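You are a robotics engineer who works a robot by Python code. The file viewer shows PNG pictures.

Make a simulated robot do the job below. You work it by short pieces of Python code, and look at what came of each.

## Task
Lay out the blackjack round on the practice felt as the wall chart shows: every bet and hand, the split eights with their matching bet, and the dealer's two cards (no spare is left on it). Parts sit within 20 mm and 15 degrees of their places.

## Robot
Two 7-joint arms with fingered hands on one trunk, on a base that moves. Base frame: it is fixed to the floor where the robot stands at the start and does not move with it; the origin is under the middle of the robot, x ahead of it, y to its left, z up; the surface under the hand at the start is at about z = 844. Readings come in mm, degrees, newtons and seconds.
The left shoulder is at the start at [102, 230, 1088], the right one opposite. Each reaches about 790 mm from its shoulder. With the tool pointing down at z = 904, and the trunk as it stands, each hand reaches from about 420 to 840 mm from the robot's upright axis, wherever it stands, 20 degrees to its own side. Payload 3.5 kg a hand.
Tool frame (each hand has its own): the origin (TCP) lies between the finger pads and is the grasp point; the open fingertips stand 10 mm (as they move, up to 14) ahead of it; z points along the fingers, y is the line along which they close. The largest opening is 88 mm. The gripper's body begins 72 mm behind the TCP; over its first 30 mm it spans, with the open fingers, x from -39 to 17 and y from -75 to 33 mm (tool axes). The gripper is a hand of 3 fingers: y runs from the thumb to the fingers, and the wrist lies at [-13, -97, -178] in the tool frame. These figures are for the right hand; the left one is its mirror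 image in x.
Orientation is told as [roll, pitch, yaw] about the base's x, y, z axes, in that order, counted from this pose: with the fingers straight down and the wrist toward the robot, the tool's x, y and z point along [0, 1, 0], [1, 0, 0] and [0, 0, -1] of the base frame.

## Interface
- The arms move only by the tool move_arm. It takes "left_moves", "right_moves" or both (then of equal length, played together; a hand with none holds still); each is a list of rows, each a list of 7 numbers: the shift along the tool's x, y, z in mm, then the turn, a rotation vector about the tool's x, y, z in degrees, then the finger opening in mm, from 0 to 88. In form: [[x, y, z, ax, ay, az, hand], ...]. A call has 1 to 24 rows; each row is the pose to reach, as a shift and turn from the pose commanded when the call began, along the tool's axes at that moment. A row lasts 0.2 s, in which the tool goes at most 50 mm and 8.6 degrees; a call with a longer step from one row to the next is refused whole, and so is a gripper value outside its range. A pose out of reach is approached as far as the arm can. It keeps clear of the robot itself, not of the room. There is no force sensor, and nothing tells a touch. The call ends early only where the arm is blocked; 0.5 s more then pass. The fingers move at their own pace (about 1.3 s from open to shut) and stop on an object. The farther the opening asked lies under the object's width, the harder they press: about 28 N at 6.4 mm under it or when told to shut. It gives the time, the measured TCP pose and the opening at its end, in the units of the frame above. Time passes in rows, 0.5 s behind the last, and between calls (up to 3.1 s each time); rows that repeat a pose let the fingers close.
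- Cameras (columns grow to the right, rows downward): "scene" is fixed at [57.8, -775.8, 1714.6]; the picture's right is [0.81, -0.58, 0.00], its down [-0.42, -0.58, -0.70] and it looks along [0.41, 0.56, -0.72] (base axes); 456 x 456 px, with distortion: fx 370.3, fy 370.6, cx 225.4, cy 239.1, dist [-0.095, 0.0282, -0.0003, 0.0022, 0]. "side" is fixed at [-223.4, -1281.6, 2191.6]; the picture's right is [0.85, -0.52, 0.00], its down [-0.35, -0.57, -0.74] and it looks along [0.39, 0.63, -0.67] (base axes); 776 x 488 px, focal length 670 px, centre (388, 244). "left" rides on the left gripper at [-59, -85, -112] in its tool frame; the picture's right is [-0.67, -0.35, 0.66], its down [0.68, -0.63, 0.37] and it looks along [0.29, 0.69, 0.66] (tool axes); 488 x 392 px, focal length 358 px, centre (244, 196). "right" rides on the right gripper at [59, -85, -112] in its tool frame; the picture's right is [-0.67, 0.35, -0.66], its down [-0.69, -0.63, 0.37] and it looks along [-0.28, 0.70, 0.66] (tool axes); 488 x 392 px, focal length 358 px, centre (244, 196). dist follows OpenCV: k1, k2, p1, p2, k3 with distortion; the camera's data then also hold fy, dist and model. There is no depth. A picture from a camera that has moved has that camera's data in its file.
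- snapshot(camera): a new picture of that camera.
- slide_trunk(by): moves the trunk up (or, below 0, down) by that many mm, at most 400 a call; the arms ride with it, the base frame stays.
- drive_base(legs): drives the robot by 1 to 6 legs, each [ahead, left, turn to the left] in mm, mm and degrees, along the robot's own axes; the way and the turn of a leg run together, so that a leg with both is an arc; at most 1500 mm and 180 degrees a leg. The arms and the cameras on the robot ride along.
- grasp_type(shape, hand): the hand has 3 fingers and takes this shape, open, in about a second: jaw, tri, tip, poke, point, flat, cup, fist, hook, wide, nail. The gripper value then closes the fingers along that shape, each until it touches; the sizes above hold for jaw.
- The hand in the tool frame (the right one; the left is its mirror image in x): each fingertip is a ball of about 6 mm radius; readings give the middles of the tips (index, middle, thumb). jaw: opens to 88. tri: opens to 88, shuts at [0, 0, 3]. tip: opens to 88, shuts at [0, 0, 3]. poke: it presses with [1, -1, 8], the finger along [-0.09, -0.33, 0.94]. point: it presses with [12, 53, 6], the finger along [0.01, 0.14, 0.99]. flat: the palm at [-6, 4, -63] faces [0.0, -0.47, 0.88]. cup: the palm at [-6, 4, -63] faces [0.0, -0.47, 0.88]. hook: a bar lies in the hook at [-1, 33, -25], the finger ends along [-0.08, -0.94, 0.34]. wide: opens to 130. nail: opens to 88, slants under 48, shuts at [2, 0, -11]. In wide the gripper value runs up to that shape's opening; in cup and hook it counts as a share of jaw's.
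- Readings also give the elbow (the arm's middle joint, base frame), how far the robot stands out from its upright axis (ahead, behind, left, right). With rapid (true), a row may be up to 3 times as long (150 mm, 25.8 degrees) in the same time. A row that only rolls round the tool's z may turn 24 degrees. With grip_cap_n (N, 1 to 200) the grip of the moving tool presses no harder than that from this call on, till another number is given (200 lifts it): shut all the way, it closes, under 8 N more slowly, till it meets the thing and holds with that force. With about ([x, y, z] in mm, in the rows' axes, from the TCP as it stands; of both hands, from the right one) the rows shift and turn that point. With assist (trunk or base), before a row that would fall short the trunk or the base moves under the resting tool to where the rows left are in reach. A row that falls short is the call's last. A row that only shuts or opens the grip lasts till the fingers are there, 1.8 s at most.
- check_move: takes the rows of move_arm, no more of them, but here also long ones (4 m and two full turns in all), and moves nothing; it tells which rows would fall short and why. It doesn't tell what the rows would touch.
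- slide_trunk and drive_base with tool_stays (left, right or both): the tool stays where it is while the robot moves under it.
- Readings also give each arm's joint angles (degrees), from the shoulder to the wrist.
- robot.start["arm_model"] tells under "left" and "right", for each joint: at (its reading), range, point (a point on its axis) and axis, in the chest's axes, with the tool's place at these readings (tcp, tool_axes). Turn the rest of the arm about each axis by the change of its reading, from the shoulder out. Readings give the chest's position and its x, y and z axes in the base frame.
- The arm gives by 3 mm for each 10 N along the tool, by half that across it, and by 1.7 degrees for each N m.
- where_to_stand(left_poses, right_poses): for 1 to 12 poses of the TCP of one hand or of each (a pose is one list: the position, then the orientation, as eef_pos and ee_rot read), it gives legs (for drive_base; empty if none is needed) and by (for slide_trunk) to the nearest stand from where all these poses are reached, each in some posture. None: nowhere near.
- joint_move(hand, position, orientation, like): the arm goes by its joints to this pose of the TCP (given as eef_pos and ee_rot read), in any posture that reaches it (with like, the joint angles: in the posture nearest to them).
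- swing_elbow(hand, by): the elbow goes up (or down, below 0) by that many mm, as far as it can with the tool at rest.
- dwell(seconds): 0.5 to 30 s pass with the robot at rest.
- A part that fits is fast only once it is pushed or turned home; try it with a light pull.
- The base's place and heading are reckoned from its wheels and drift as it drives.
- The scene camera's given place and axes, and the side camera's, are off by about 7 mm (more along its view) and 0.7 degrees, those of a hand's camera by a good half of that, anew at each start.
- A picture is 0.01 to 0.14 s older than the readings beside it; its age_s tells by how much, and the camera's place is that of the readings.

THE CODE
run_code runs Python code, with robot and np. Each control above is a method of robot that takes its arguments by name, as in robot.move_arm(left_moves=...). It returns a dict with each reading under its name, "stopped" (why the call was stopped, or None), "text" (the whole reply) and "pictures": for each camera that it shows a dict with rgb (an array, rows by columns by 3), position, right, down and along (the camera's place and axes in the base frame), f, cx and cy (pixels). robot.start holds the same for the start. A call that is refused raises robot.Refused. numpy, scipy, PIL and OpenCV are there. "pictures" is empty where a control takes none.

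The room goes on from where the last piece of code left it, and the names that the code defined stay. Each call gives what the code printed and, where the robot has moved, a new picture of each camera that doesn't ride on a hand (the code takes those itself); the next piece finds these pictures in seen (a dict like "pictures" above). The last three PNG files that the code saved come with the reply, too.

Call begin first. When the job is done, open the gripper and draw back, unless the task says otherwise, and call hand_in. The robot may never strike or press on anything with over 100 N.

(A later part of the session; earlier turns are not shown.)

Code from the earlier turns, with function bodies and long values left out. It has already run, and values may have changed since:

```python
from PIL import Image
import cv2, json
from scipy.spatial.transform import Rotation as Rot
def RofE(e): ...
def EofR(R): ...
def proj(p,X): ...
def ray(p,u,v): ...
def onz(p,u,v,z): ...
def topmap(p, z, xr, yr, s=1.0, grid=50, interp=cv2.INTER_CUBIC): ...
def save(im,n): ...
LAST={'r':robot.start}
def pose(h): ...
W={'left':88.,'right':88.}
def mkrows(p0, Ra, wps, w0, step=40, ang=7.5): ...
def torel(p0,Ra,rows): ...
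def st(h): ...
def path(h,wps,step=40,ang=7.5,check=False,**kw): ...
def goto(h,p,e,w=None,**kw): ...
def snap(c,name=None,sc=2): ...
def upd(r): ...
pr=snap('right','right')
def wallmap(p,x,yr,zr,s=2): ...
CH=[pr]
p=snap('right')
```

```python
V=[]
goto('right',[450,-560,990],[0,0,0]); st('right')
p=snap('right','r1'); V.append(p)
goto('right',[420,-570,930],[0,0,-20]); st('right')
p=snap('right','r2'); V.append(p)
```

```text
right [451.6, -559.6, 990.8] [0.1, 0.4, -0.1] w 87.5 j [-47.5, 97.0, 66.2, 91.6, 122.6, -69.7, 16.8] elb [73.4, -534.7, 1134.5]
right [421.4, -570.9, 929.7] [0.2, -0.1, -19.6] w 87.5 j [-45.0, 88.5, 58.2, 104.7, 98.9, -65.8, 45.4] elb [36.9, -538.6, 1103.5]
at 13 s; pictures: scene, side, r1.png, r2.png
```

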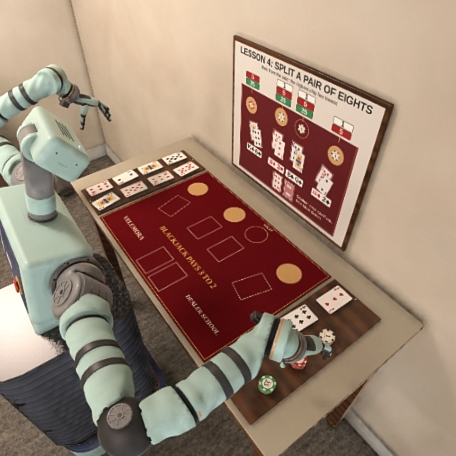

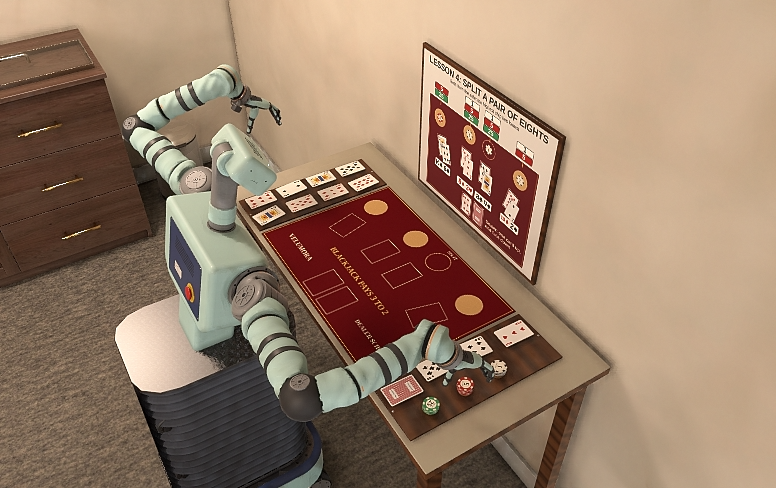

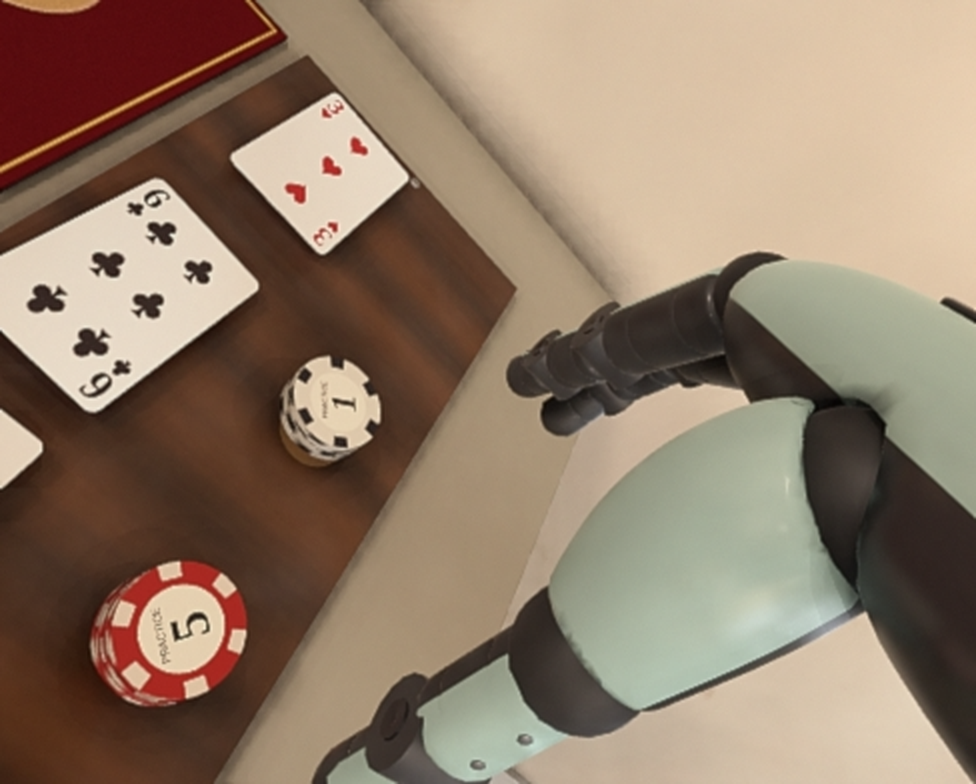

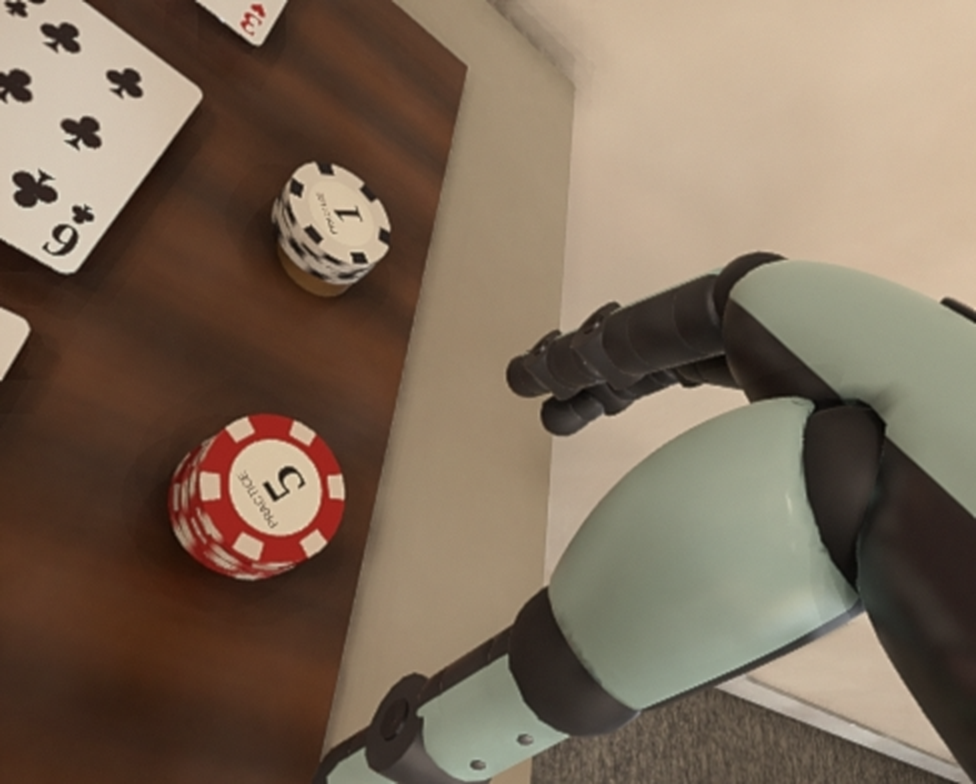

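```python
path('right',[([400,-570,990],RofE([0,0,0]),88),([380,-560,960],RofE([0,-35,5]),88)]); st('right')
p=snap('right','r1'); V.append(p)
print(goto('right',[380,-560,935],[0,-50,5],check=True)['text'])
```

```text
right [378.5, -560.6, 960.9] [-0.3, -35.1, 5.1] w 87.5 j [-23.8, 51.3, 61.0, 113.6, 113.1, -57.6, -10.9] elb [-44.1, -484.9, 931.1]
every row is in reach
right fingertips at the last pose, as now bent (base frame): [[413.0, -552.0, 971.0], [415.0, -566.0, 971.0], [349.0, -563.0, 896.0]]
at 15 s; pictures: scene, side, r1.png
```

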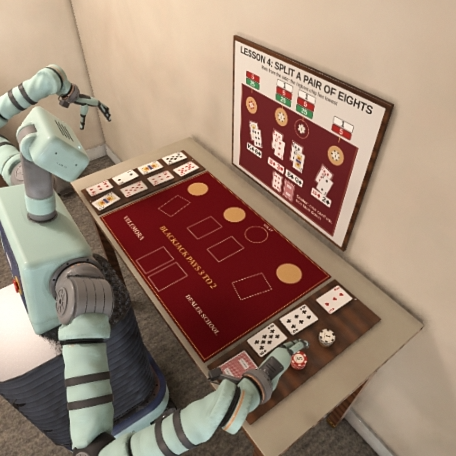

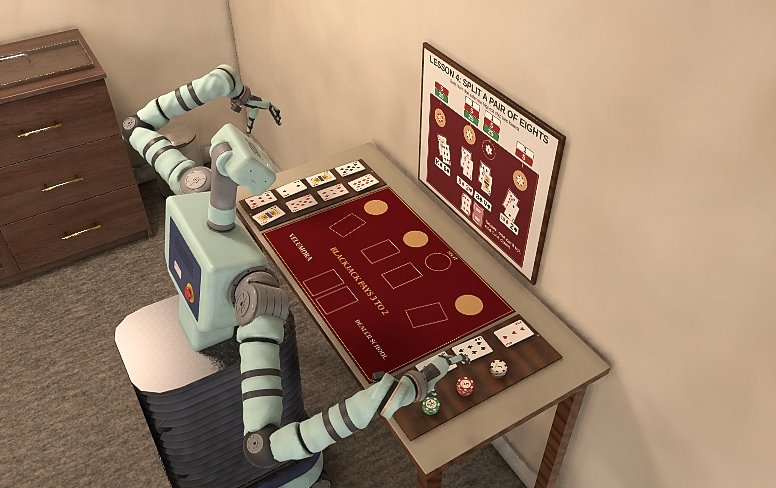

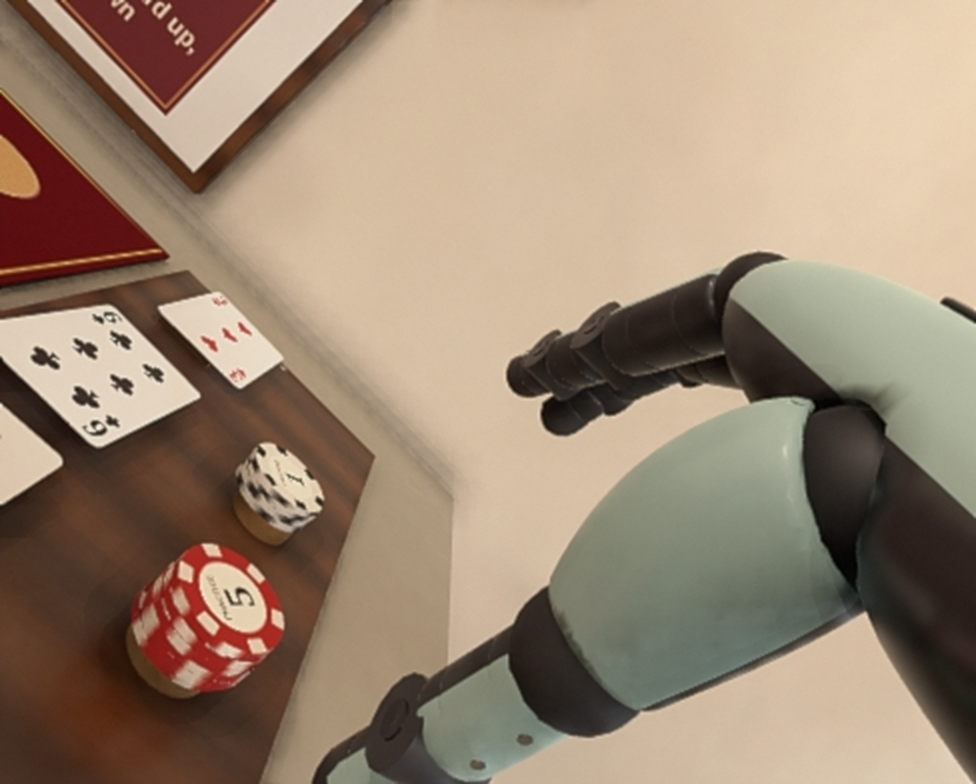

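```python
wp=[([300,-560,960],RofE([0,-30,15]),88),([270,-540,915],RofE([0,-30,20]),88)]
print(path('right',wp,check=True)['text'])
```

```text
every row is in reach
right fingertips at the last pose, as now bent (base frame): [[309.0, -520.0, 938.0], [315.0, -533.0, 937.0], [230.0, -554.0, 889.0]]
at 15 s; pictures: scene, side
```

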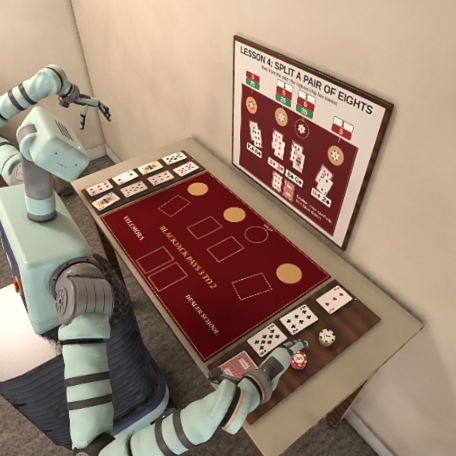

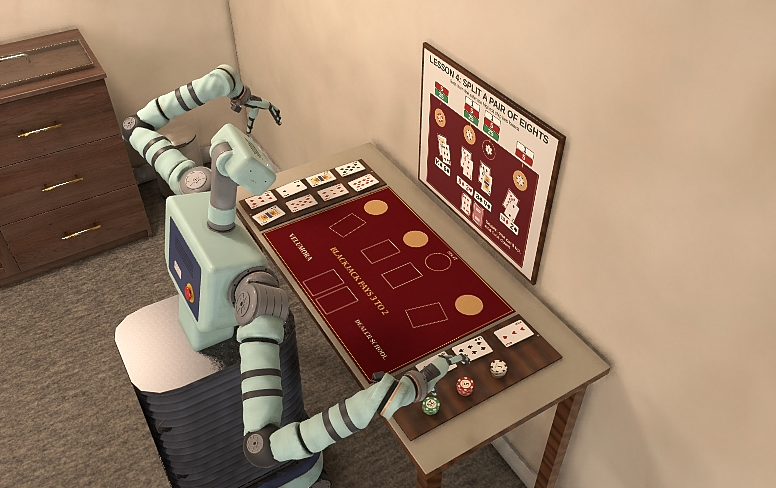

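```python
path('right',wp); st('right')
p=snap('right','r1'); V.append(p)
def level(p,look,f=900,size=(1200,700)):
    # virtual level camera at the same place looking at a point
    a=np.array(look,float)-p['position']; a/=np.linalg.norm(a)
    r=np.cross(a,[0,0,1.]); r/=np.linalg.norm(r); d=np.cross(a,r)
    U,Vv=np.meshgrid(np.arange(size[0])-size[0]/2,np.arange(size[1])-size[1]/2)
    X=p['position']+(a+U[...,None]/f*r+Vv[...,None]/f*d)*300
    uv=proj(p,X).astype(np.float32)
    return cv2.remap(p['rgb'],uv[...,0],uv[...,1],cv2.INTER_CUBIC)
save(level(p,[420,-490,850],1500),'lv')
```

```text
right [270.8, -540.6, 915.7] [0.1, -30.2, 19.9] w 87.5 j [-32.3, 39.9, 67.5, 112.2, 140.9, -80.8, -29.2] elb [-98.8, -444.2, 921.8]
at 17 s; pictures: scene, side, r1.png, lv.png
```

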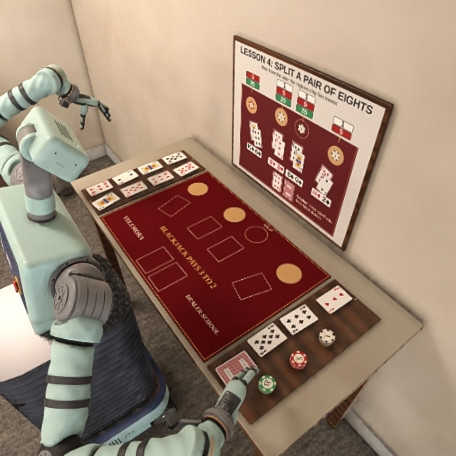

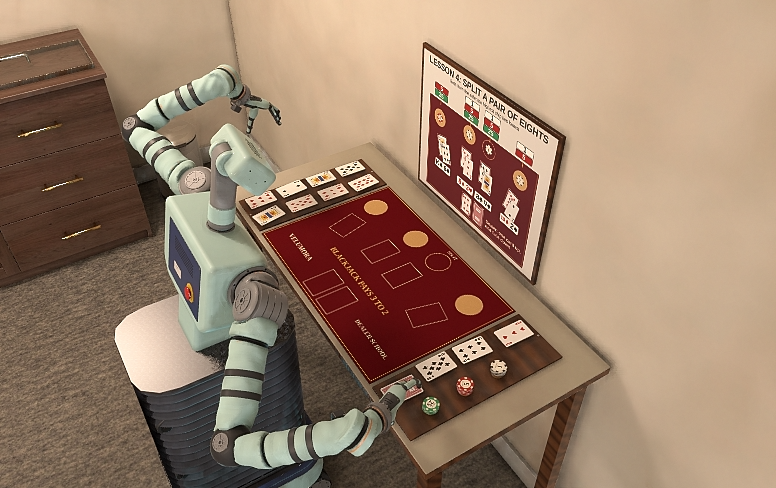

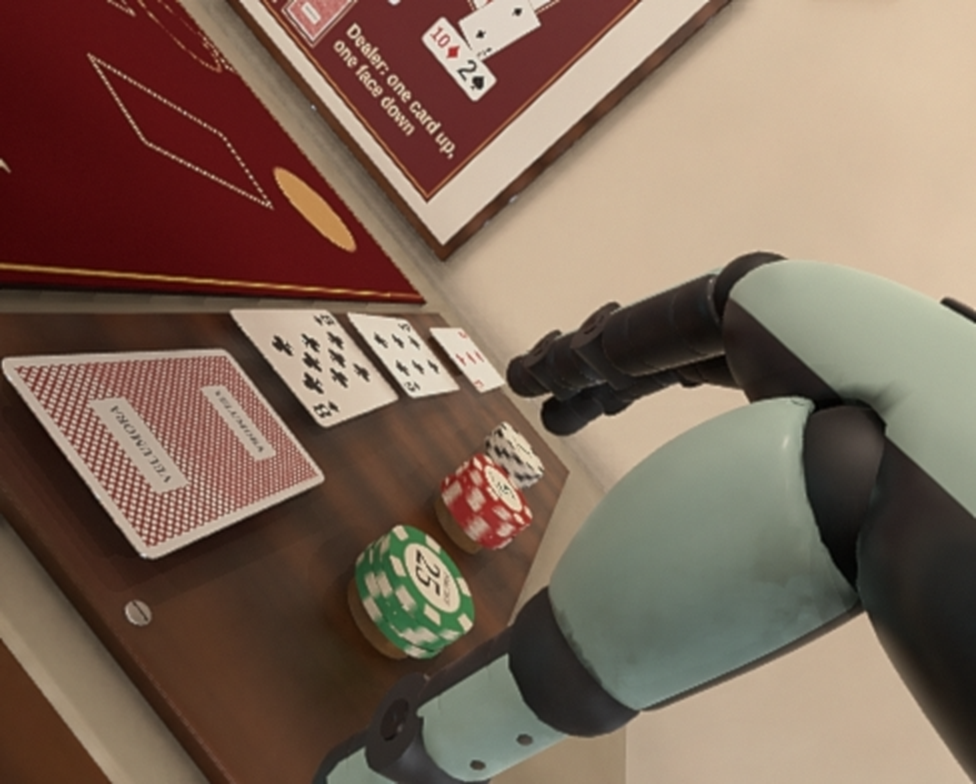

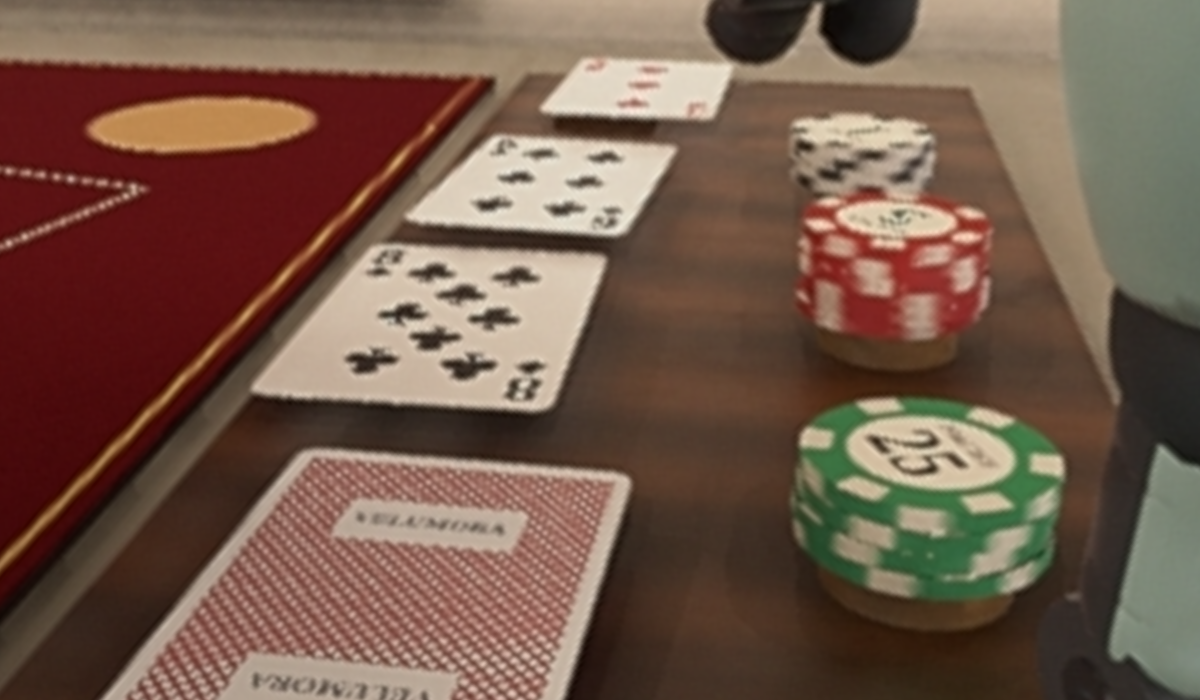

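```python
def camtool(h,p):
    t,R=pose(h); return R.T@(p['position']-t), R.T@np.stack([p['right'],p['down'],p['along']],1)
CT={'right':camtool('right',V[-1])}
print(CT)
M=np.diag([-1,1,1.])
def lookpose(h,target,d,e,uv=None):
    if h=='right': c,A=CT['right']; uv=uv or (140,170)
    else: c,A=CT['left']; uv=uv or (348,170)
    R=RofE(e); v=A@np.array([(uv[0]-244)/358.1,(uv[1]-196)/358.1,1]); v/=np.linalg.norm(v)
    return np.array(target,float)-R@(c+v*d)
path('right',[([300,-560,1000],RofE([0,-20,15]),88),([400,-520,1020],RofE([0,0,10]),88)]); st('right')
for tg,d,e in [([350,-500,855],260,[0,0,0]),([480,-500,855],260,[0,0,30]),([400,-500,855],260,[0,0,60]),([400,-500,855],260,[0,0,90]),([580,-500,855],260,[0,0,90]),([580,-500,855],260,[0,0,45])]:
    q=lookpose('right',tg,d,e); print(q.round(),e,goto('right',q,e,check=True)['text'].split('\n')[0])
```

```text
{'right': (array([  60.41824518,  -86.65518633, -113.38789323]), array([[-0.66797016, -0.68582556, -0.28889758],
       [ 0.34724659, -0.63063821,  0.6940601 ],
       [-0.65816624,  0.36324367,  0.65938652]]))}
right [401.1, -519.0, 1018.4] [-0.2, 0.3, 10.1] w 87.5 j [-46.5, 88.3, 76.8, 102.7, 129.4, -83.0, 16.9] elb [33.5, -534.3, 1111.3]
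[ 277. -549.  947.] [0, 0, 0] every row is in reach
[ 442. -579.  947.] [0, 0, 30] every row is in reach
[ 406. -587.  947.] [0, 0, 60] every row is in reach
[ 449. -573.  947.] [0, 0, 90] right hand would fall short: row 9, 10, 11 (row 9: joint 5 at its end (1 is at the shoulder); short by 3.0 mm and 4.0 degrees; another posture of the arm reaches the last pose; with assist the robot looks for a place from which the rows are in reach)
[ 629. -573.  947.] [0, 0, 90] right hand would fall short: row 8, 9, 10, 11 (row 8: the arm is stretched; short by 15.0 mm and 5.0 degrees; no clear posture reaches the last pose from here; it does with the base 141.0 mm ahead and -141.0 to the left; with assist the robot looks for a place from which the rows are in reach)
[ 564. -586.  947.] [0, 0, 45] every row is in reach
at 19 s; pictures: scene, side
```

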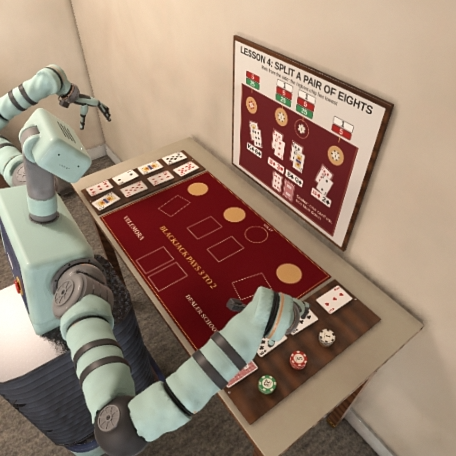

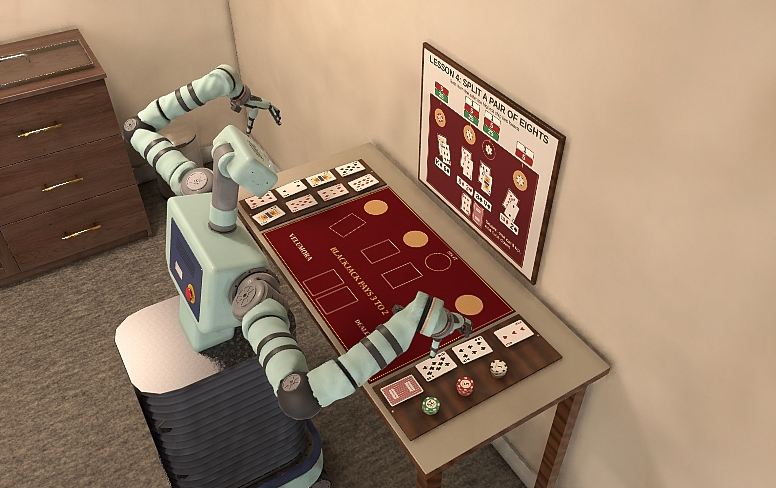

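```python
CMD={h:pose(h) for h in('left','right')}
LOG=[]
def resync(h): CMD[h]=pose(h)
def path(h,wps,step=40,ang=7.5,check=False,**kw):
    p0,Ra=CMD[h]; rows=mkrows(p0,Ra,wps,W[h],step,ang)
    if check:
        rr=torel(p0,Ra,rows)
        if len(rr)>24: rr=[rr[int(i)] for i in np.linspace(0,len(rr)-1,24)]
        return robot.check_move(**{h+'_moves':rr})
    while rows:
        ch,rows=rows[:24],rows[24:]
        r=upd(robot.move_arm(**{h+'_moves':torel(p0,Ra,ch)},**kw)); W[h]=ch[-1][2]
        p0,Ra=ch[-1][0],ch[-1][1]; CMD[h]=(p0,Ra)
        t,R=pose(h)
        if r.get('stopped') or np.linalg.norm(t-p0)>8:
            print('!! off',t-p0,r['text'][:400]); resync(h); raise RuntimeError('move fell short')
    LOG.append((h,p0,Ra,t,R))
    return r
def err(h):
    t,R=pose(h); p0,Ra=CMD[h]
    return (t-p0).round(1),np.degrees(Rot.from_matrix(R@Ra.T).as_rotvec()).round(2)
def snap(c,name=None,sc=2):
    r=upd(robot.snapshot(camera=c)); p=r['pictures'][c]
    if c in('left','right'):
        p['hand']=c; p['read']=pose(c); p['cmd']=CMD[c]; p['tips']=np.array(LAST['r'][c+'_fingertips']); p['w']=LAST['r'][c+'_width']
    if name: Image.fromarray(p['rgb']).resize((p['rgb'].shape[1]*sc,p['rgb'].shape[0]*sc),Image.LANCZOS).save(name+'.png')
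    return p
def sheet(ps,name,cols=3):
    ims=[p['rgb'] if isinstance(p,dict) else p for p in ps]
    while len(ims)%cols: ims.append(np.zeros_like(ims[0]))
    save(np.vstack([np.hstack(ims[i:i+cols]) for i in range(0,len(ims),cols)]),name)
CR=[]
for tg,d,e in [([350,-500,855],270,[0,0,0]),([480,-500,855],270,[0,0,30]),([380,-500,855],270,[0,0,60]),([580,-500,855],270,[0,0,45]),([600,-480,855],270,[0,0,-10]),([480,-500,855],270,[0,10,-35])]:
    q=lookpose('right',tg,d,e); 
    c=goto('right',q,e,check=True)['text'].split('\n')[0]
    if not c.startswith('every'): print(c); continue
    goto('right',q,e); p=snap('right'); CR.append(p); c,A=camtool('right',p)
    print(q.round(),err('right'),c.round(1),np.degrees(Rot.from_matrix(A@CT['right'][1].T).as_rotvec()).round(2), 'vs cmd',(CMD['right'][1].T@(p['position']-CMD['right'][0])).round(1))
sheet(CR,'sheet')
```

```text
[ 271. -549.  955.] (array([-1.7, -0.4,  1.7]), array([ 0.2, -0.3, -0.2])) [  59.6  -84.7 -113.5] [ 0.1   0.24 -0.11] vs cmd [  59.1  -86.8 -115. ]
[ 436. -582.  955.] (array([-2.4,  0.4,  0.5]), array([ 0.26,  0.15, -0.1 ])) [  59.2  -84.7 -113. ] [ 0.06  0.22 -0.01] vs cmd [  60.4  -86.5 -113.8]
[ 383. -592.  955.] (array([-1. , -0.4,  0.4]), array([0.15, 0.26, 0.  ])) [  59.6  -85.6 -113.4] [0.09 0.08 0.06] vs cmd [  59.7  -86.4 -114.1]
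[ 559. -590.  955.] (array([-0.9,  0.4,  0.3]), array([0.35, 0.21, 0.2 ])) [  59.4  -85.  -112.6] [-0.12  0.23  0.  ] vs cmd [  59.1  -85.8 -113.2]
[ 514. -514.  955.] (array([-1.6, -0.8,  1.2]), array([ 0.18, -0.13,  0.  ])) [  58.7  -85.2 -111.6] [ 0.05  0.28 -0.11] vs cmd [  57.2  -86.9 -112.9]
[ 403. -505.  967.] (array([-1.9, -0.9, -0.6]), array([ 0.08, -0.06, -0.12])) [  58.8  -86.3 -113. ] [-0.06  0.18 -0.07] vs cmd [  56.8  -87.1 -112.4]
at 31 s; pictures: scene, side, sheet.png
```

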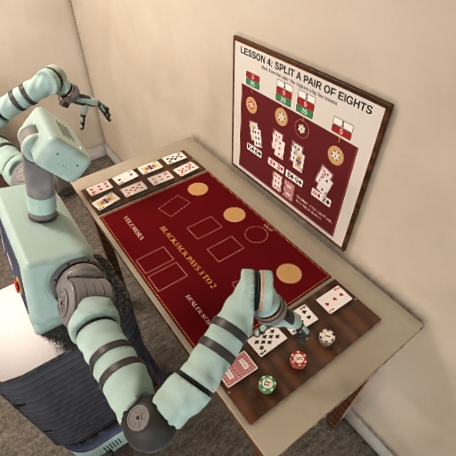

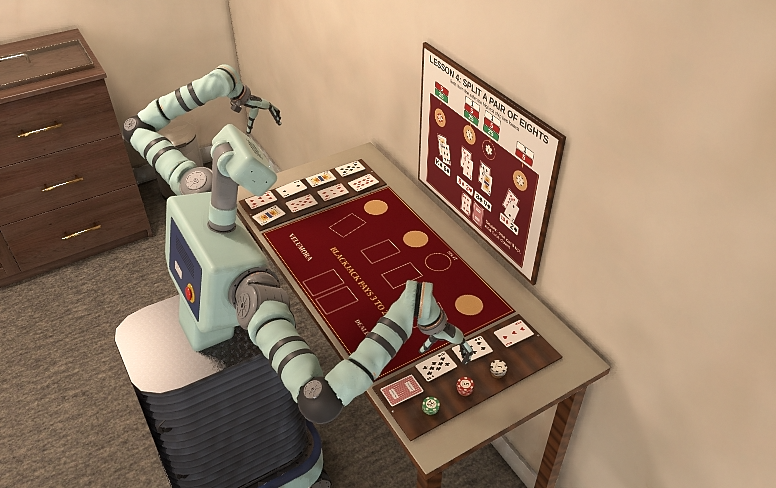

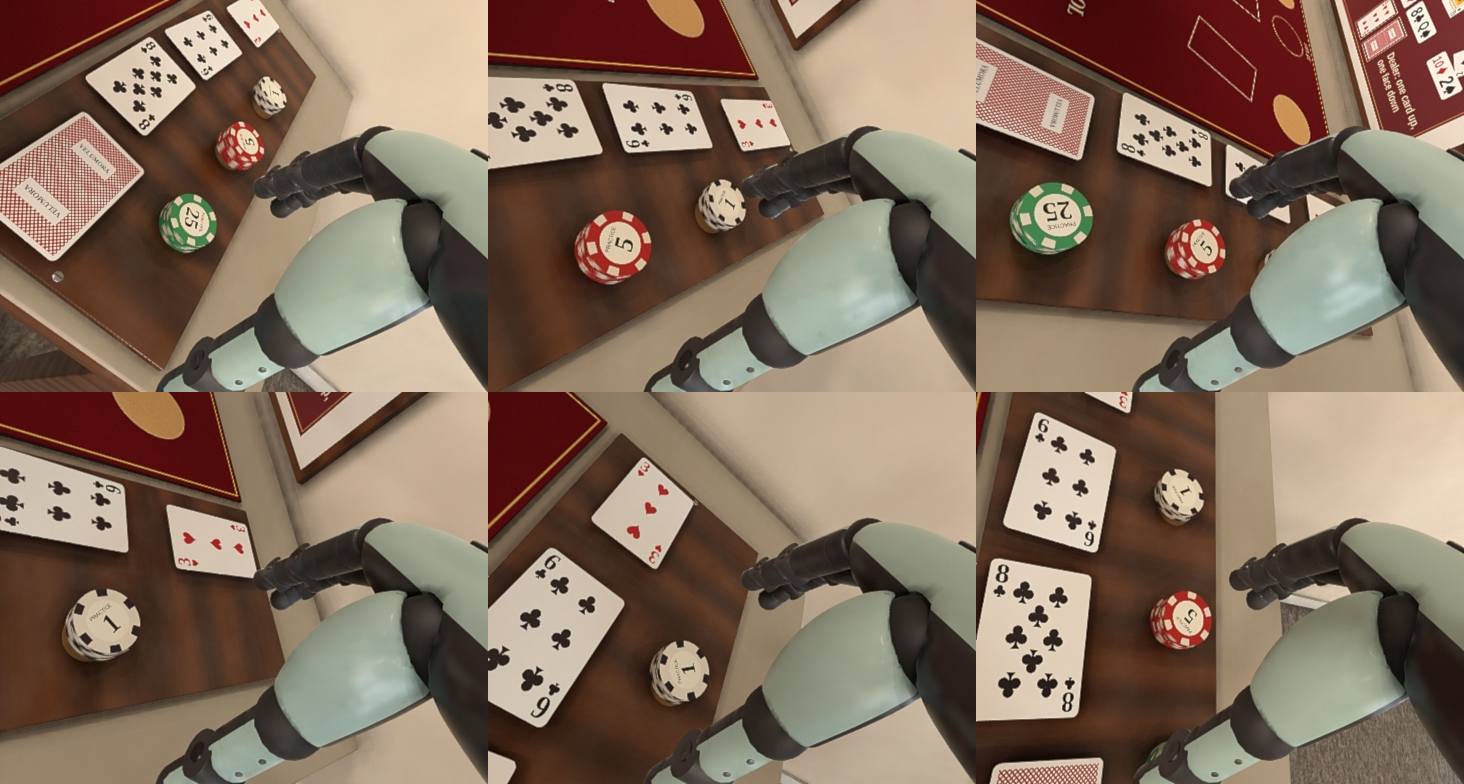

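```python
def views(h,L,out):
    n=[]
    for tg,d,e in L:
        q=lookpose(h,tg,d,e); 
        c=goto(h,q,e,check=True)['text'].split('\n')[0]
        if not c.startswith('every') or q[2]<925 or q[0]>690: print('skip',q.round(),e,c); continue
        goto(h,q,e); p=snap(h); out.append(p); n.append(p)
        print(q.round(),e,err(h),LAST['r'][h+'_joint angles'],LAST['r'][h+'_elbow'])
    return n
n=views('right',[([540,-300,844],300,[0,0,-20]),([540,-300,844],300,[0,0,30]),([540,-300,844],300,[0,0,80]),([540,-100,844],300,[0,0,90]),([540,-100,844],330,[-15,10,110]),([340,-100,844],300,[0,0,90]),([540,-100,844],300,[0,-10,45]),([560,-80,844],300,[0,20,10]),([540,130,844],330,[0,0,70])],CR)
sheet(n,'sheet')
```

```text
[ 433. -311.  967.] [0, 0, -20] (array([-1.5,  1.3,  2.2]), array([ 0.35,  0.09, -0.1 ])) [-16.7, 115.3, 43.4, 135.7, 101.8, -86.7, 109.1] [145.2, -505.0, 1185.5]
[ 480. -390.  967.] [0, 0, 30] (array([ 0.1, -0.5,  1.1]), array([ 0.17,  0.1 , -0.1 ])) [-12.3, 104.9, 31.9, 107.7, 128.7, -62.9, 6.8] [123.5, -530.4, 1138.5]
[ 570. -404.  967.] [0, 0, 80] (array([-2.4, -0.1,  1. ]), array([ 0.18, -0.13, -0.1 ])) [68.7, 67.9, -17.2, 60.9, 151.3, -132.3, -19.7] [300.4, -470.5, 1040.0]
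[ 587. -197.  967.] [0, 0, 90] (array([ 1.2, -0.6,  0.4]), array([ 0.3,  0.1, -0.1])) [76.8, 49.6, -24.2, 74.2, 139.6, -121.9, -9.3] [355.8, -391.2, 1019.3]
[ 576. -179. 1016.] [-15, 10, 110] (array([ 1.1, -1.3,  1. ]), array([ 0.19, -0.24, -0.05])) [82.1, 49.4, -23.3, 82.9, 142.1, -131.4, -18.4] [366.4, -383.6, 1041.9]
[ 387. -197.  967.] [0, 0, 90] (array([-0.4,  0.6,  1.4]), array([-0. , -0.2, -0.3])) [50.4, 69.6, -7.5, 126.8, 145.3, -105.8, 8.5] [252.5, -494.5, 1001.7]
[ 491. -216.  949.] [0, -10, 45] (array([-1.6,  0.5,  1.1]), array([ 0.14, -0.14, -0.1 ])) [41.3, 64.0, -2.7, 124.8, 105.5, -89.9, 32.5] [232.3, -486.6, 958.4]
[ 520. -135.  993.] [0, 20, 10] (array([0.1, 0.9, 0.9]), array([-0.08, -0.11, -0.17])) [95.7, 58.3, -52.5, 103.4, 125.9, -121.2, 96.4] [360.6, -394.5, 1109.9]
[544.   6. 991.] [0, 0, 70] (array([ 0.6, -0.1,  1.2]), array([ 0., -0.,  0.])) [83.9, 30.8, -30.2, 91.7, 110.2, -109.5, 31.3] [397.5, -290.5, 1007.4]
at 49 s; pictures: scene, side, sheet.png
```

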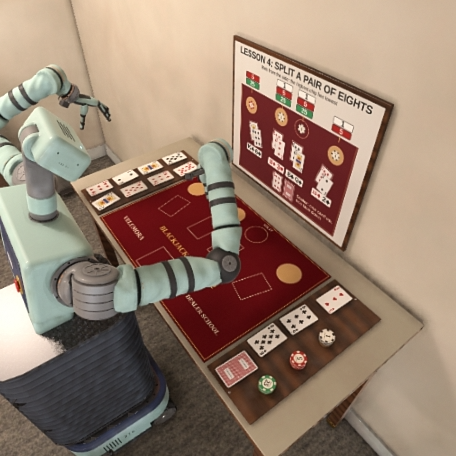

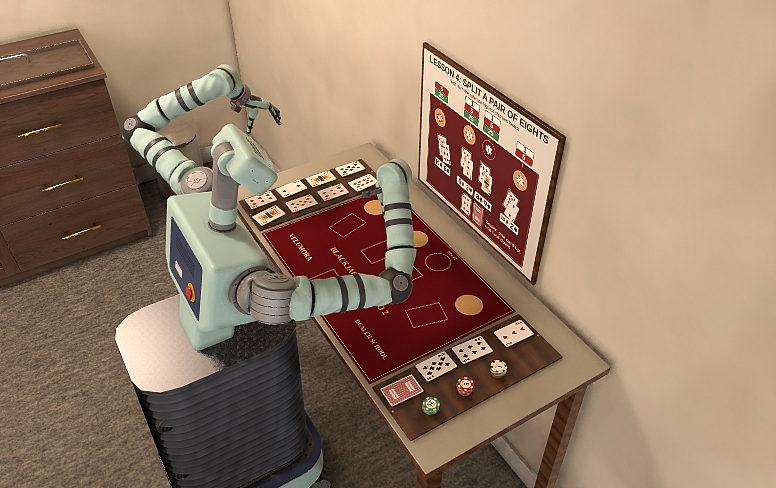

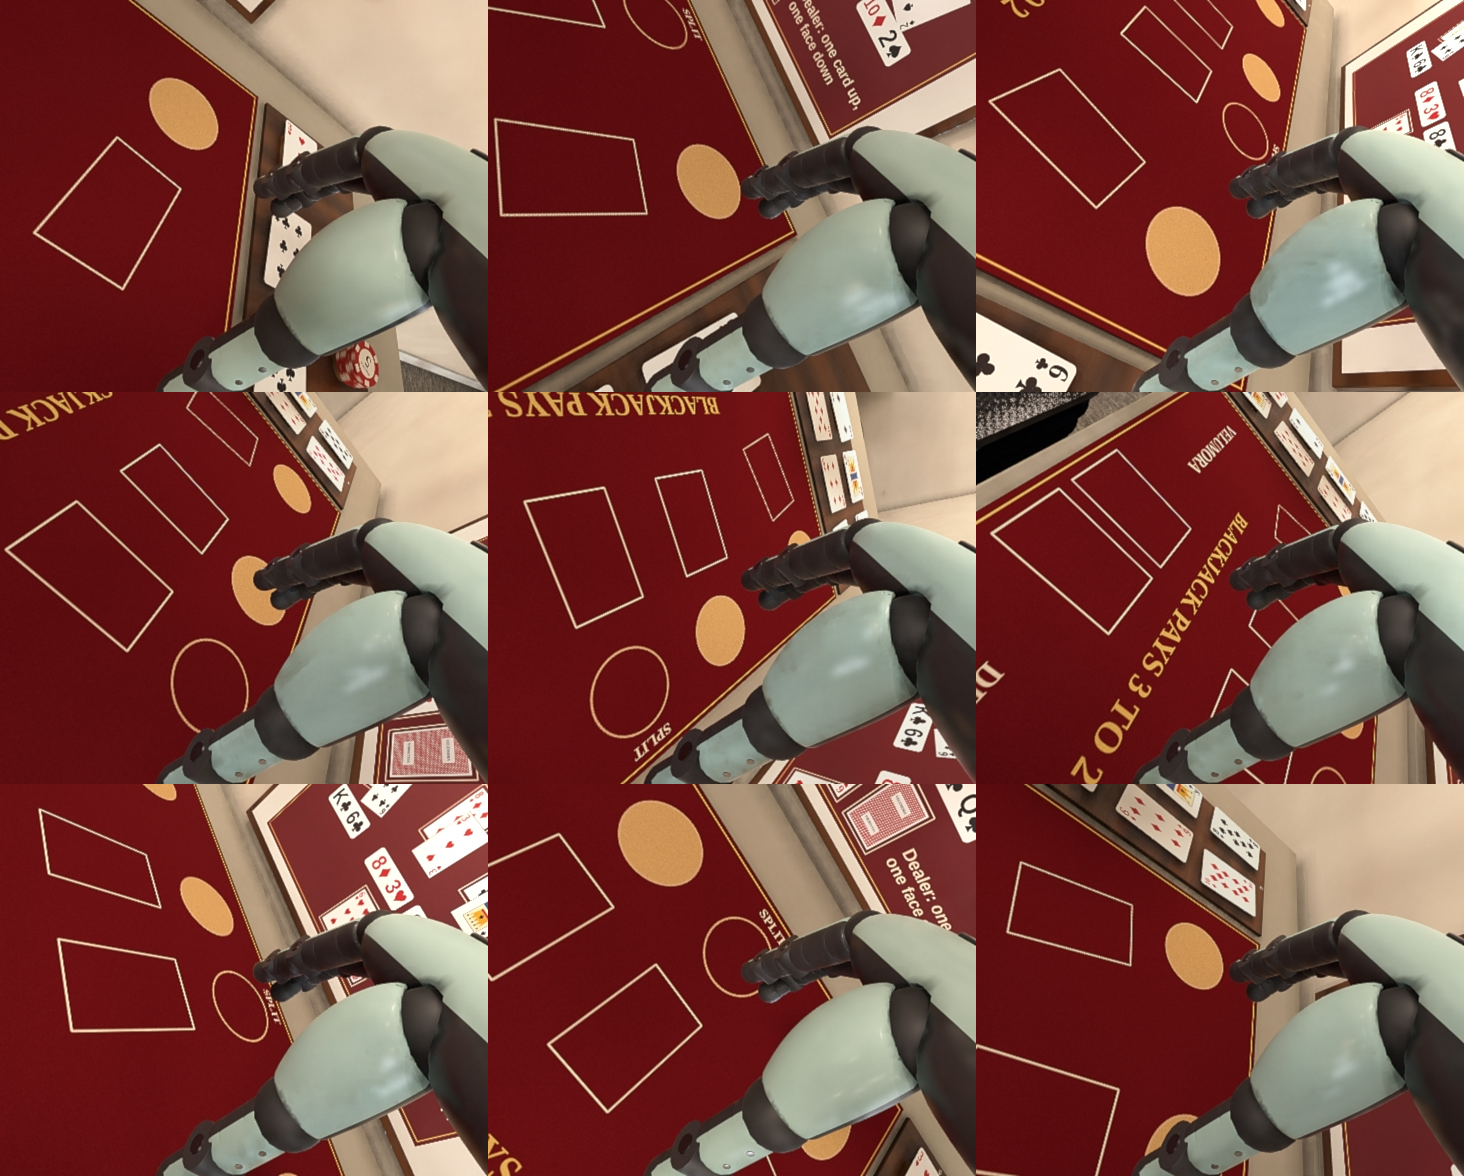

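```python
from scipy.optimize import least_squares
from scipy.ndimage import map_coordinates, gaussian_filter
# hand mask for right cam (open jaw)
mk=np.zeros((392,488),np.uint8)
cv2.fillPoly(mk,[np.array([(248,185),(262,165),(300,146),(350,128),(380,120),(440,130),(488,146),(488,392),(150,392),(178,358),(192,333),(212,332),(250,308),(270,288),(285,248),(320,218),(272,224),(255,205)])],1)
MASK={'right':cv2.dilate(mk,np.ones((7,7)))}; MASK['left']=MASK['right'][:,::-1].copy()
NOM={'right':(np.array([59.2,-85.2,-112.7]),Rot.from_rotvec(np.radians([0.03,0.2,-0.04])).as_matrix()@CT['right'][1])}
Mx=np.diag([-1,1,1.])
NOM['left']=(Mx@NOM['right'][0],Mx@NOM['right'][1]@Mx); CT['left']=NOM['left']
MOUNT={'right':np.zeros(6),'left':np.zeros(6)}
def toolpose(p):
    return p['tp'] if 'tp' in p else p['read']
def cam(p,m=None,d=None):
    h=p['hand']; m=MOUNT[h] if m is None else m; d=p.get('d',np.zeros(6)) if d is None else d
    t,R=toolpose(p); t=t+d[:3]; R=Rot.from_rotvec(np.radians(d[3:])).as_matrix()@R
    c,A=NOM[h]; c=c+m[:3]; A=Rot.from_rotvec(np.radians(m[3:])).as_matrix()@A
    B=R@A
    return dict(rgb=p['rgb'],position=t+R@c,right=B[:,0],down=B[:,1],along=B[:,2],f=358.1,cx=243.5,cy=195.5)
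def settp(ps):
    # commanded pose + mean offset to the readings
    dt=np.mean([p['read'][0]-p['cmd'][0] for p in ps],0)
    dr=np.mean([Rot.from_matrix(p['read'][1]@p['cmd'][1].T).as_rotvec() for p in ps],0)
    for p in ps: p['tp']=(p['cmd'][0]+dt,Rot.from_rotvec(dr).as_matrix()@p['cmd'][1])
    print('offset',dt,np.degrees(dr))
settp(CR)
def mosaic(ps,z,xr,yr,s=1.5):
    acc=0;wt=0
    for p in ps:
        c=cam(p); im=topmap(c,z,xr,yr,s,0).astype(float)
        c2=dict(c); c2['rgb']=((1-p.get('mask',MASK[p['hand']]))*255).astype(np.uint8)
        w=(topmap(c2,z,xr,yr,s,0,cv2.INTER_LINEAR)>250).astype(float)
        xs=np.arange(xr[1],xr[0],-1/s); ys=np.arange(yr[1],yr[0],-1/s); Y,X=np.meshgrid(ys,xs)
        D=np.sqrt((X-c['position'][0])**2+(Y-c['position'][1])**2+(z-c['position'][2])**2)
        w=w*(300/D)**8
        acc=acc+im*w[...,None]; wt=wt+w
    im=(acc/(wt[...,None]+1e-9)).astype(np.uint8)
    return addgrid(im,xr,yr,s)
def addgrid(im,xr,yr,s,grid=50):
    im=np.ascontiguousarray(im); ov=im.copy()
    X=range(int(np.ceil(xr[0]/grid))*grid,int(xr[1])+1,grid); Y=range(int(np.ceil(yr[0]/grid))*grid,int(yr[1])+1,grid)
    for x in X: r=int(round((xr[1]-x)*s)); cv2.line(ov,(0,r),(im.shape[1],r),(0,255,255),1)
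    for y in Y: c=int(round((yr[1]-y)*s)); cv2.line(ov,(c,0),(c,im.shape[0]),(0,255,255),1)
    im=cv2.addWeighted(ov,0.25,im,0.75,0)
    for x in X: cv2.putText(im,str(x),(2,int((xr[1]-x)*s)-2),0,0.4,(0,255,255),1)
    for y in Y: cv2.putText(im,str(y),(int((yr[1]-y)*s)+2,12),0,0.4,(0,255,255),1)
    return im
save(mosaic(CR,844,(230,750),(-620,280),1.6),'mos')
save(mosaic(CR[:6],856,(230,750),(-620,-380),2),'mos2')
```

```text
offset [-0.81492153 -0.08248474  0.93520215] [ 0.16574983 -0.02775943 -0.08205305]
at 49 s; pictures: mos.png, mos2.png
```

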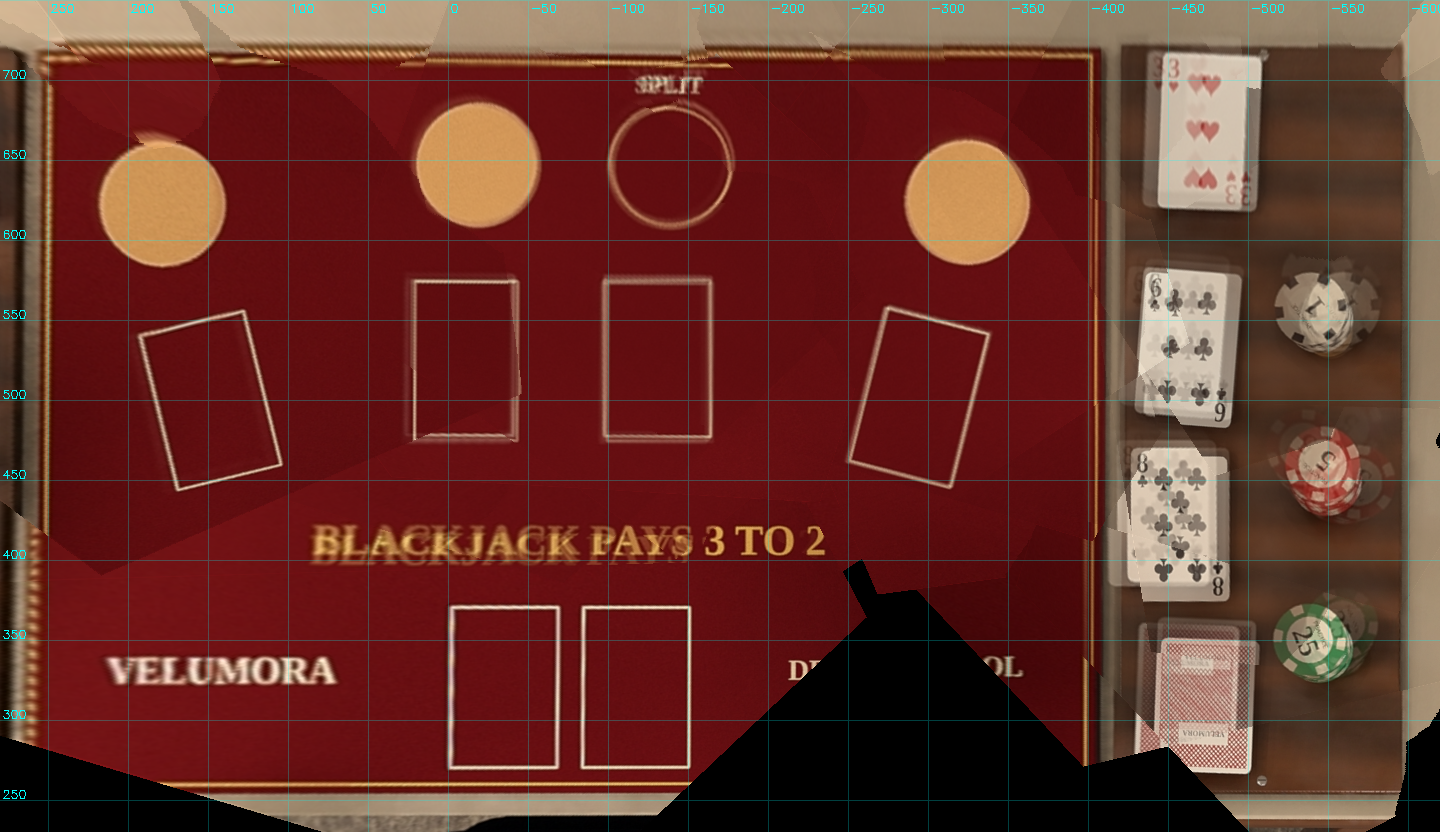

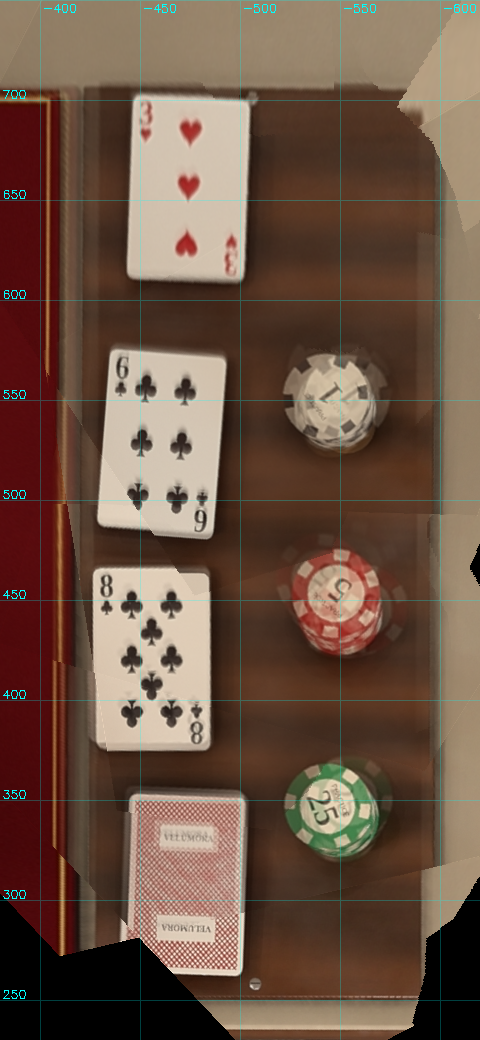

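```python
G={'zf':844.,'rw':65.,'rl':98.,'cw':57.,'cl':88.,'br':38.5}
OB={'S1':dict(t='rect',v=[500,148.5,14.]),'S2':dict(t='rect',v=[526,-11,0.]),'SP':dict(t='rect',v=[526,-131,0.]),'S3':dict(t='rect',v=[502,-294,-14.]),
'DU':dict(t='rect',v=[320,-35,0.]),'DD':dict(t='rect',v=[320,-117,0.]),
'B1':dict(t='disk',v=[623,179]),'B2':dict(t='disk',v=[647,-19]),'B3':dict(t='disk',v=[624,-324]),'BS':dict(t='ring',v=[646,-138,37.5]),
'3h':dict(t='card',v=[656,-474,-1.5,857]),'6c':dict(t='card',v=[528,-461,-4,857]),'8c':dict(t='card',v=[420,-456,0,857]),'fd':dict(t='card',v=[307,-473,-1.5,857])}
def rectpts(x,y,a,z,l,w,n=6,m=0.38):
    s=np.linspace(-m,m,n); c,sn=np.cos(np.radians(a)),np.sin(np.radians(a)); ex=np.array([c,sn,0]); ey=np.array([-sn,c,0]); o=np.array([x,y,z])
    Pp=[];N=[]
    for d,e,L1,L2 in[(ex,ey,l,w),(-ex,ey,l,w),(ey,ex,w,l),(-ey,ex,w,l)]:
        Pp.append(o+d*L1/2+s[:,None]*L2*e); N.append(np.tile(d,(n,1)))
    return np.vstack(Pp),np.vstack(N)
def circpts(x,y,z,r,n=20):
    a=np.arange(n)*2*np.pi/n; N=np.stack([np.cos(a),np.sin(a),0*a],1); return np.array([x,y,z])+N*r,N
def opts(o,G,v=None):
    v=o['v'] if v is None else v; t=o['t']
    if t=='rect': return rectpts(v[0],v[1],v[2],G['zf'],G['rl'],G['rw'])
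    if t=='card': return rectpts(v[0],v[1],v[2],v[3],G['cl'],G['cw'])
    if t=='disk': return circpts(v[0],v[1],G['zf'],G['br'])
    if t=='ring': return circpts(v[0],v[1],G['zf'],v[2])
def measure(p,o,rng,G=G):
    c=cam(p); X,N=opts(o,G); T=np.cross(N,[0,0,1.])
    dist=np.linalg.norm(X-c['position'],axis=1); el=(c['position'][2]-X[:,2])/dist
    uv=proj(c,X); tv=proj(c,X+T)-uv; tv/=np.linalg.norm(tv,axis=1)[:,None]+1e-9; nv=np.stack([-tv[:,1],tv[:,0]],1)
    nv*=np.sign(((proj(c,X+N)-uv)*nv).sum(1))[:,None]
    if 'g' not in p: p['g']=gaussian_filter(p['rgb'][...,1].astype(float),0.7)
    s=np.arange(-rng-2,rng+2.01,0.25); out=[]; mk=p.get('mask',MASK[p['hand']])
    for i in range(len(X)):
        if el[i]<0.35 or dist[i]>520 or (X[i]-c['position'])@c['along']<50: continue
        Q=uv[i]+s[:,None]*nv[i]
        if Q.min()<3 or Q[:,0].max()>484 or Q[:,1].max()>388: continue
        if mk[Q[:,1].astype(int),Q[:,0].astype(int)].any(): continue
        pr=np.mean([map_coordinates(p['g'],[(Q+k*tv[i])[:,1],(Q+k*tv[i])[:,0]],order=1) for k in(-2,-1,0,1,2)],0)
        if o['t'] in('rect','ring'): f=pr-np.median(pr); th=35
        else: f=-np.gradient(gaussian_filter(pr,2),0.25); th=14
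        j=8+np.argmax(f[8:-8])
        if f[j]<th or j<=8 or j>=len(f)-9: continue
        ww=np.clip(f[j-8:j+9]-0.5*f[j],0,None); sj=(ww*s[j-8:j+9]).sum()/ww.sum()
        out.append((i,*(uv[i]+sj*nv[i]),*nv[i]))
    return np.array(out)
def BA(ps,names,rng,freeG=(),freeM=(),freeO=None,sd=(0.6,0.15),verbose=True):
    freeO=names if freeO is None else freeO
    obs=[(k,n,m) for k,p in enumerate(ps) for n in names if n not in p.get('skip',()) for m in [measure(p,OB[n],rng)] if len(m)>=3]
    def unpack(x):
        i=0; g=dict(G); mm=dict(MOUNT); ov={n:OB[n]['v'] for n in names}
        for k in freeG: g[k]=x[i]; i+=1
        for h in freeM: mm[h]=x[i:i+6]; i+=6
        for n in freeO: L=len(OB[n]['v']); ov[n]=x[i:i+L]; i+=L
        return g,mm,ov,x[i:].reshape(-1,6)
    x0=np.concatenate([[G[k] for k in freeG]]+[MOUNT[h] for h in freeM]+[np.array(OB[n]['v'],float) for n in freeO]+[p.get('d',np.zeros(6)) for p in ps])
    sdv=np.array([sd[0]]*3+[sd[1]]*3)
    def res(x):
        g,mm,ov,D=unpack(x); cs=[cam(p,mm[p['hand']],D[k]) for k,p in enumerate(ps)]; XX={n:opts(OB[n],g,ov[n])[0] for n in names}
        r=[((proj(cs[k],XX[n][m[:,0].astype(int)])-m[:,1:3])*m[:,3:5]).sum(1)/0.5 for k,n,m in obs]
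        r=np.concatenate(r); r=np.sign(r)*np.sqrt(2*(np.sqrt(1+r*r)-1))
        return np.concatenate([r,(D/sdv).ravel()]+[mm[h]/np.array([4,4,4,.5,.5,.5]) for h in freeM]+[(x-x0)*1e-3])
    so=least_squares(res,x0,max_nfev=12); g,mm,ov,D=unpack(so.x)
    G.update(g); MOUNT.update(mm)
    for n in freeO: OB[n]['v']=np.array(ov[n])
    for k,p in enumerate(ps): p['d']=D[k]
    no=sum(len(m) for _,_,m in obs)
    if verbose: print('n',no,'med px',np.median(np.abs(so.fun[:no]))*.5,'D rms',D.std(0).round(2))
    return so
import time; t0=time.time()
for rng in(9,6,3,2.5): so=BA(CR,list(OB),rng,list(G),['right'])
print(time.time()-t0,{k:round(v,2) for k,v in G.items()},MOUNT['right'].round(2))
print('sd',np.sqrt(np.diag(np.linalg.inv(so.jac.T@so.jac)))[:12].round(2))
for n in OB: print(n,np.round(OB[n]['v'],1))
```

```text
n 1020 med px 0.07602299531863661 D rms [0.46 0.45 0.46 0.1  0.12 0.07]
n 1039 med px 0.0759725063171336 D rms [0.45 0.46 0.46 0.1  0.12 0.07]
n 1052 med px 0.07690736961055988 D rms [0.45 0.46 0.47 0.1  0.12 0.07]
n 1057 med px 0.07642767254821939 D rms [0.45 0.46 0.46 0.1  0.12 0.07]
28.22276210784912 {'zf': np.float64(845.5), 'rw': np.float64(64.55), 'rl': np.float64(97.29), 'cw': np.float64(57.63), 'cl': np.float64(89.71), 'br': np.float64(38.35)} [ 0.66  2.91  3.    0.21 -0.3  -0.37]
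sd [1.35 0.11 0.14 0.1  0.15 0.07 0.37 0.34 1.37 0.05 0.06 0.08]
S1 [499.3 145.4  14.2]
S2 [ 5.247e+02 -1.110e+01  2.000e-01]
SP [ 5.250e+02 -1.309e+02  2.000e-01]
S3 [ 500.7 -294.   -13.8]
DU [ 3.204e+02 -3.980e+01  2.000e-01]
DD [ 3.208e+02 -1.196e+02  3.000e-01]
B1 [619.  175.8]
B2 [644.5 -18.8]
B3 [ 620.7 -323.5]
BS [ 644.8 -138.6   37. ]
3h [ 653.5 -473.1   -1.6  856.6]
6c [ 528.6 -460.9   -4.   856.7]
8c [ 4.209e+02 -4.566e+02  5.000e-01  8.567e+02]
fd [ 309.4 -473.6   -1.7  856.9]
at 49 s; pictures: none, as the robot has not moved
```

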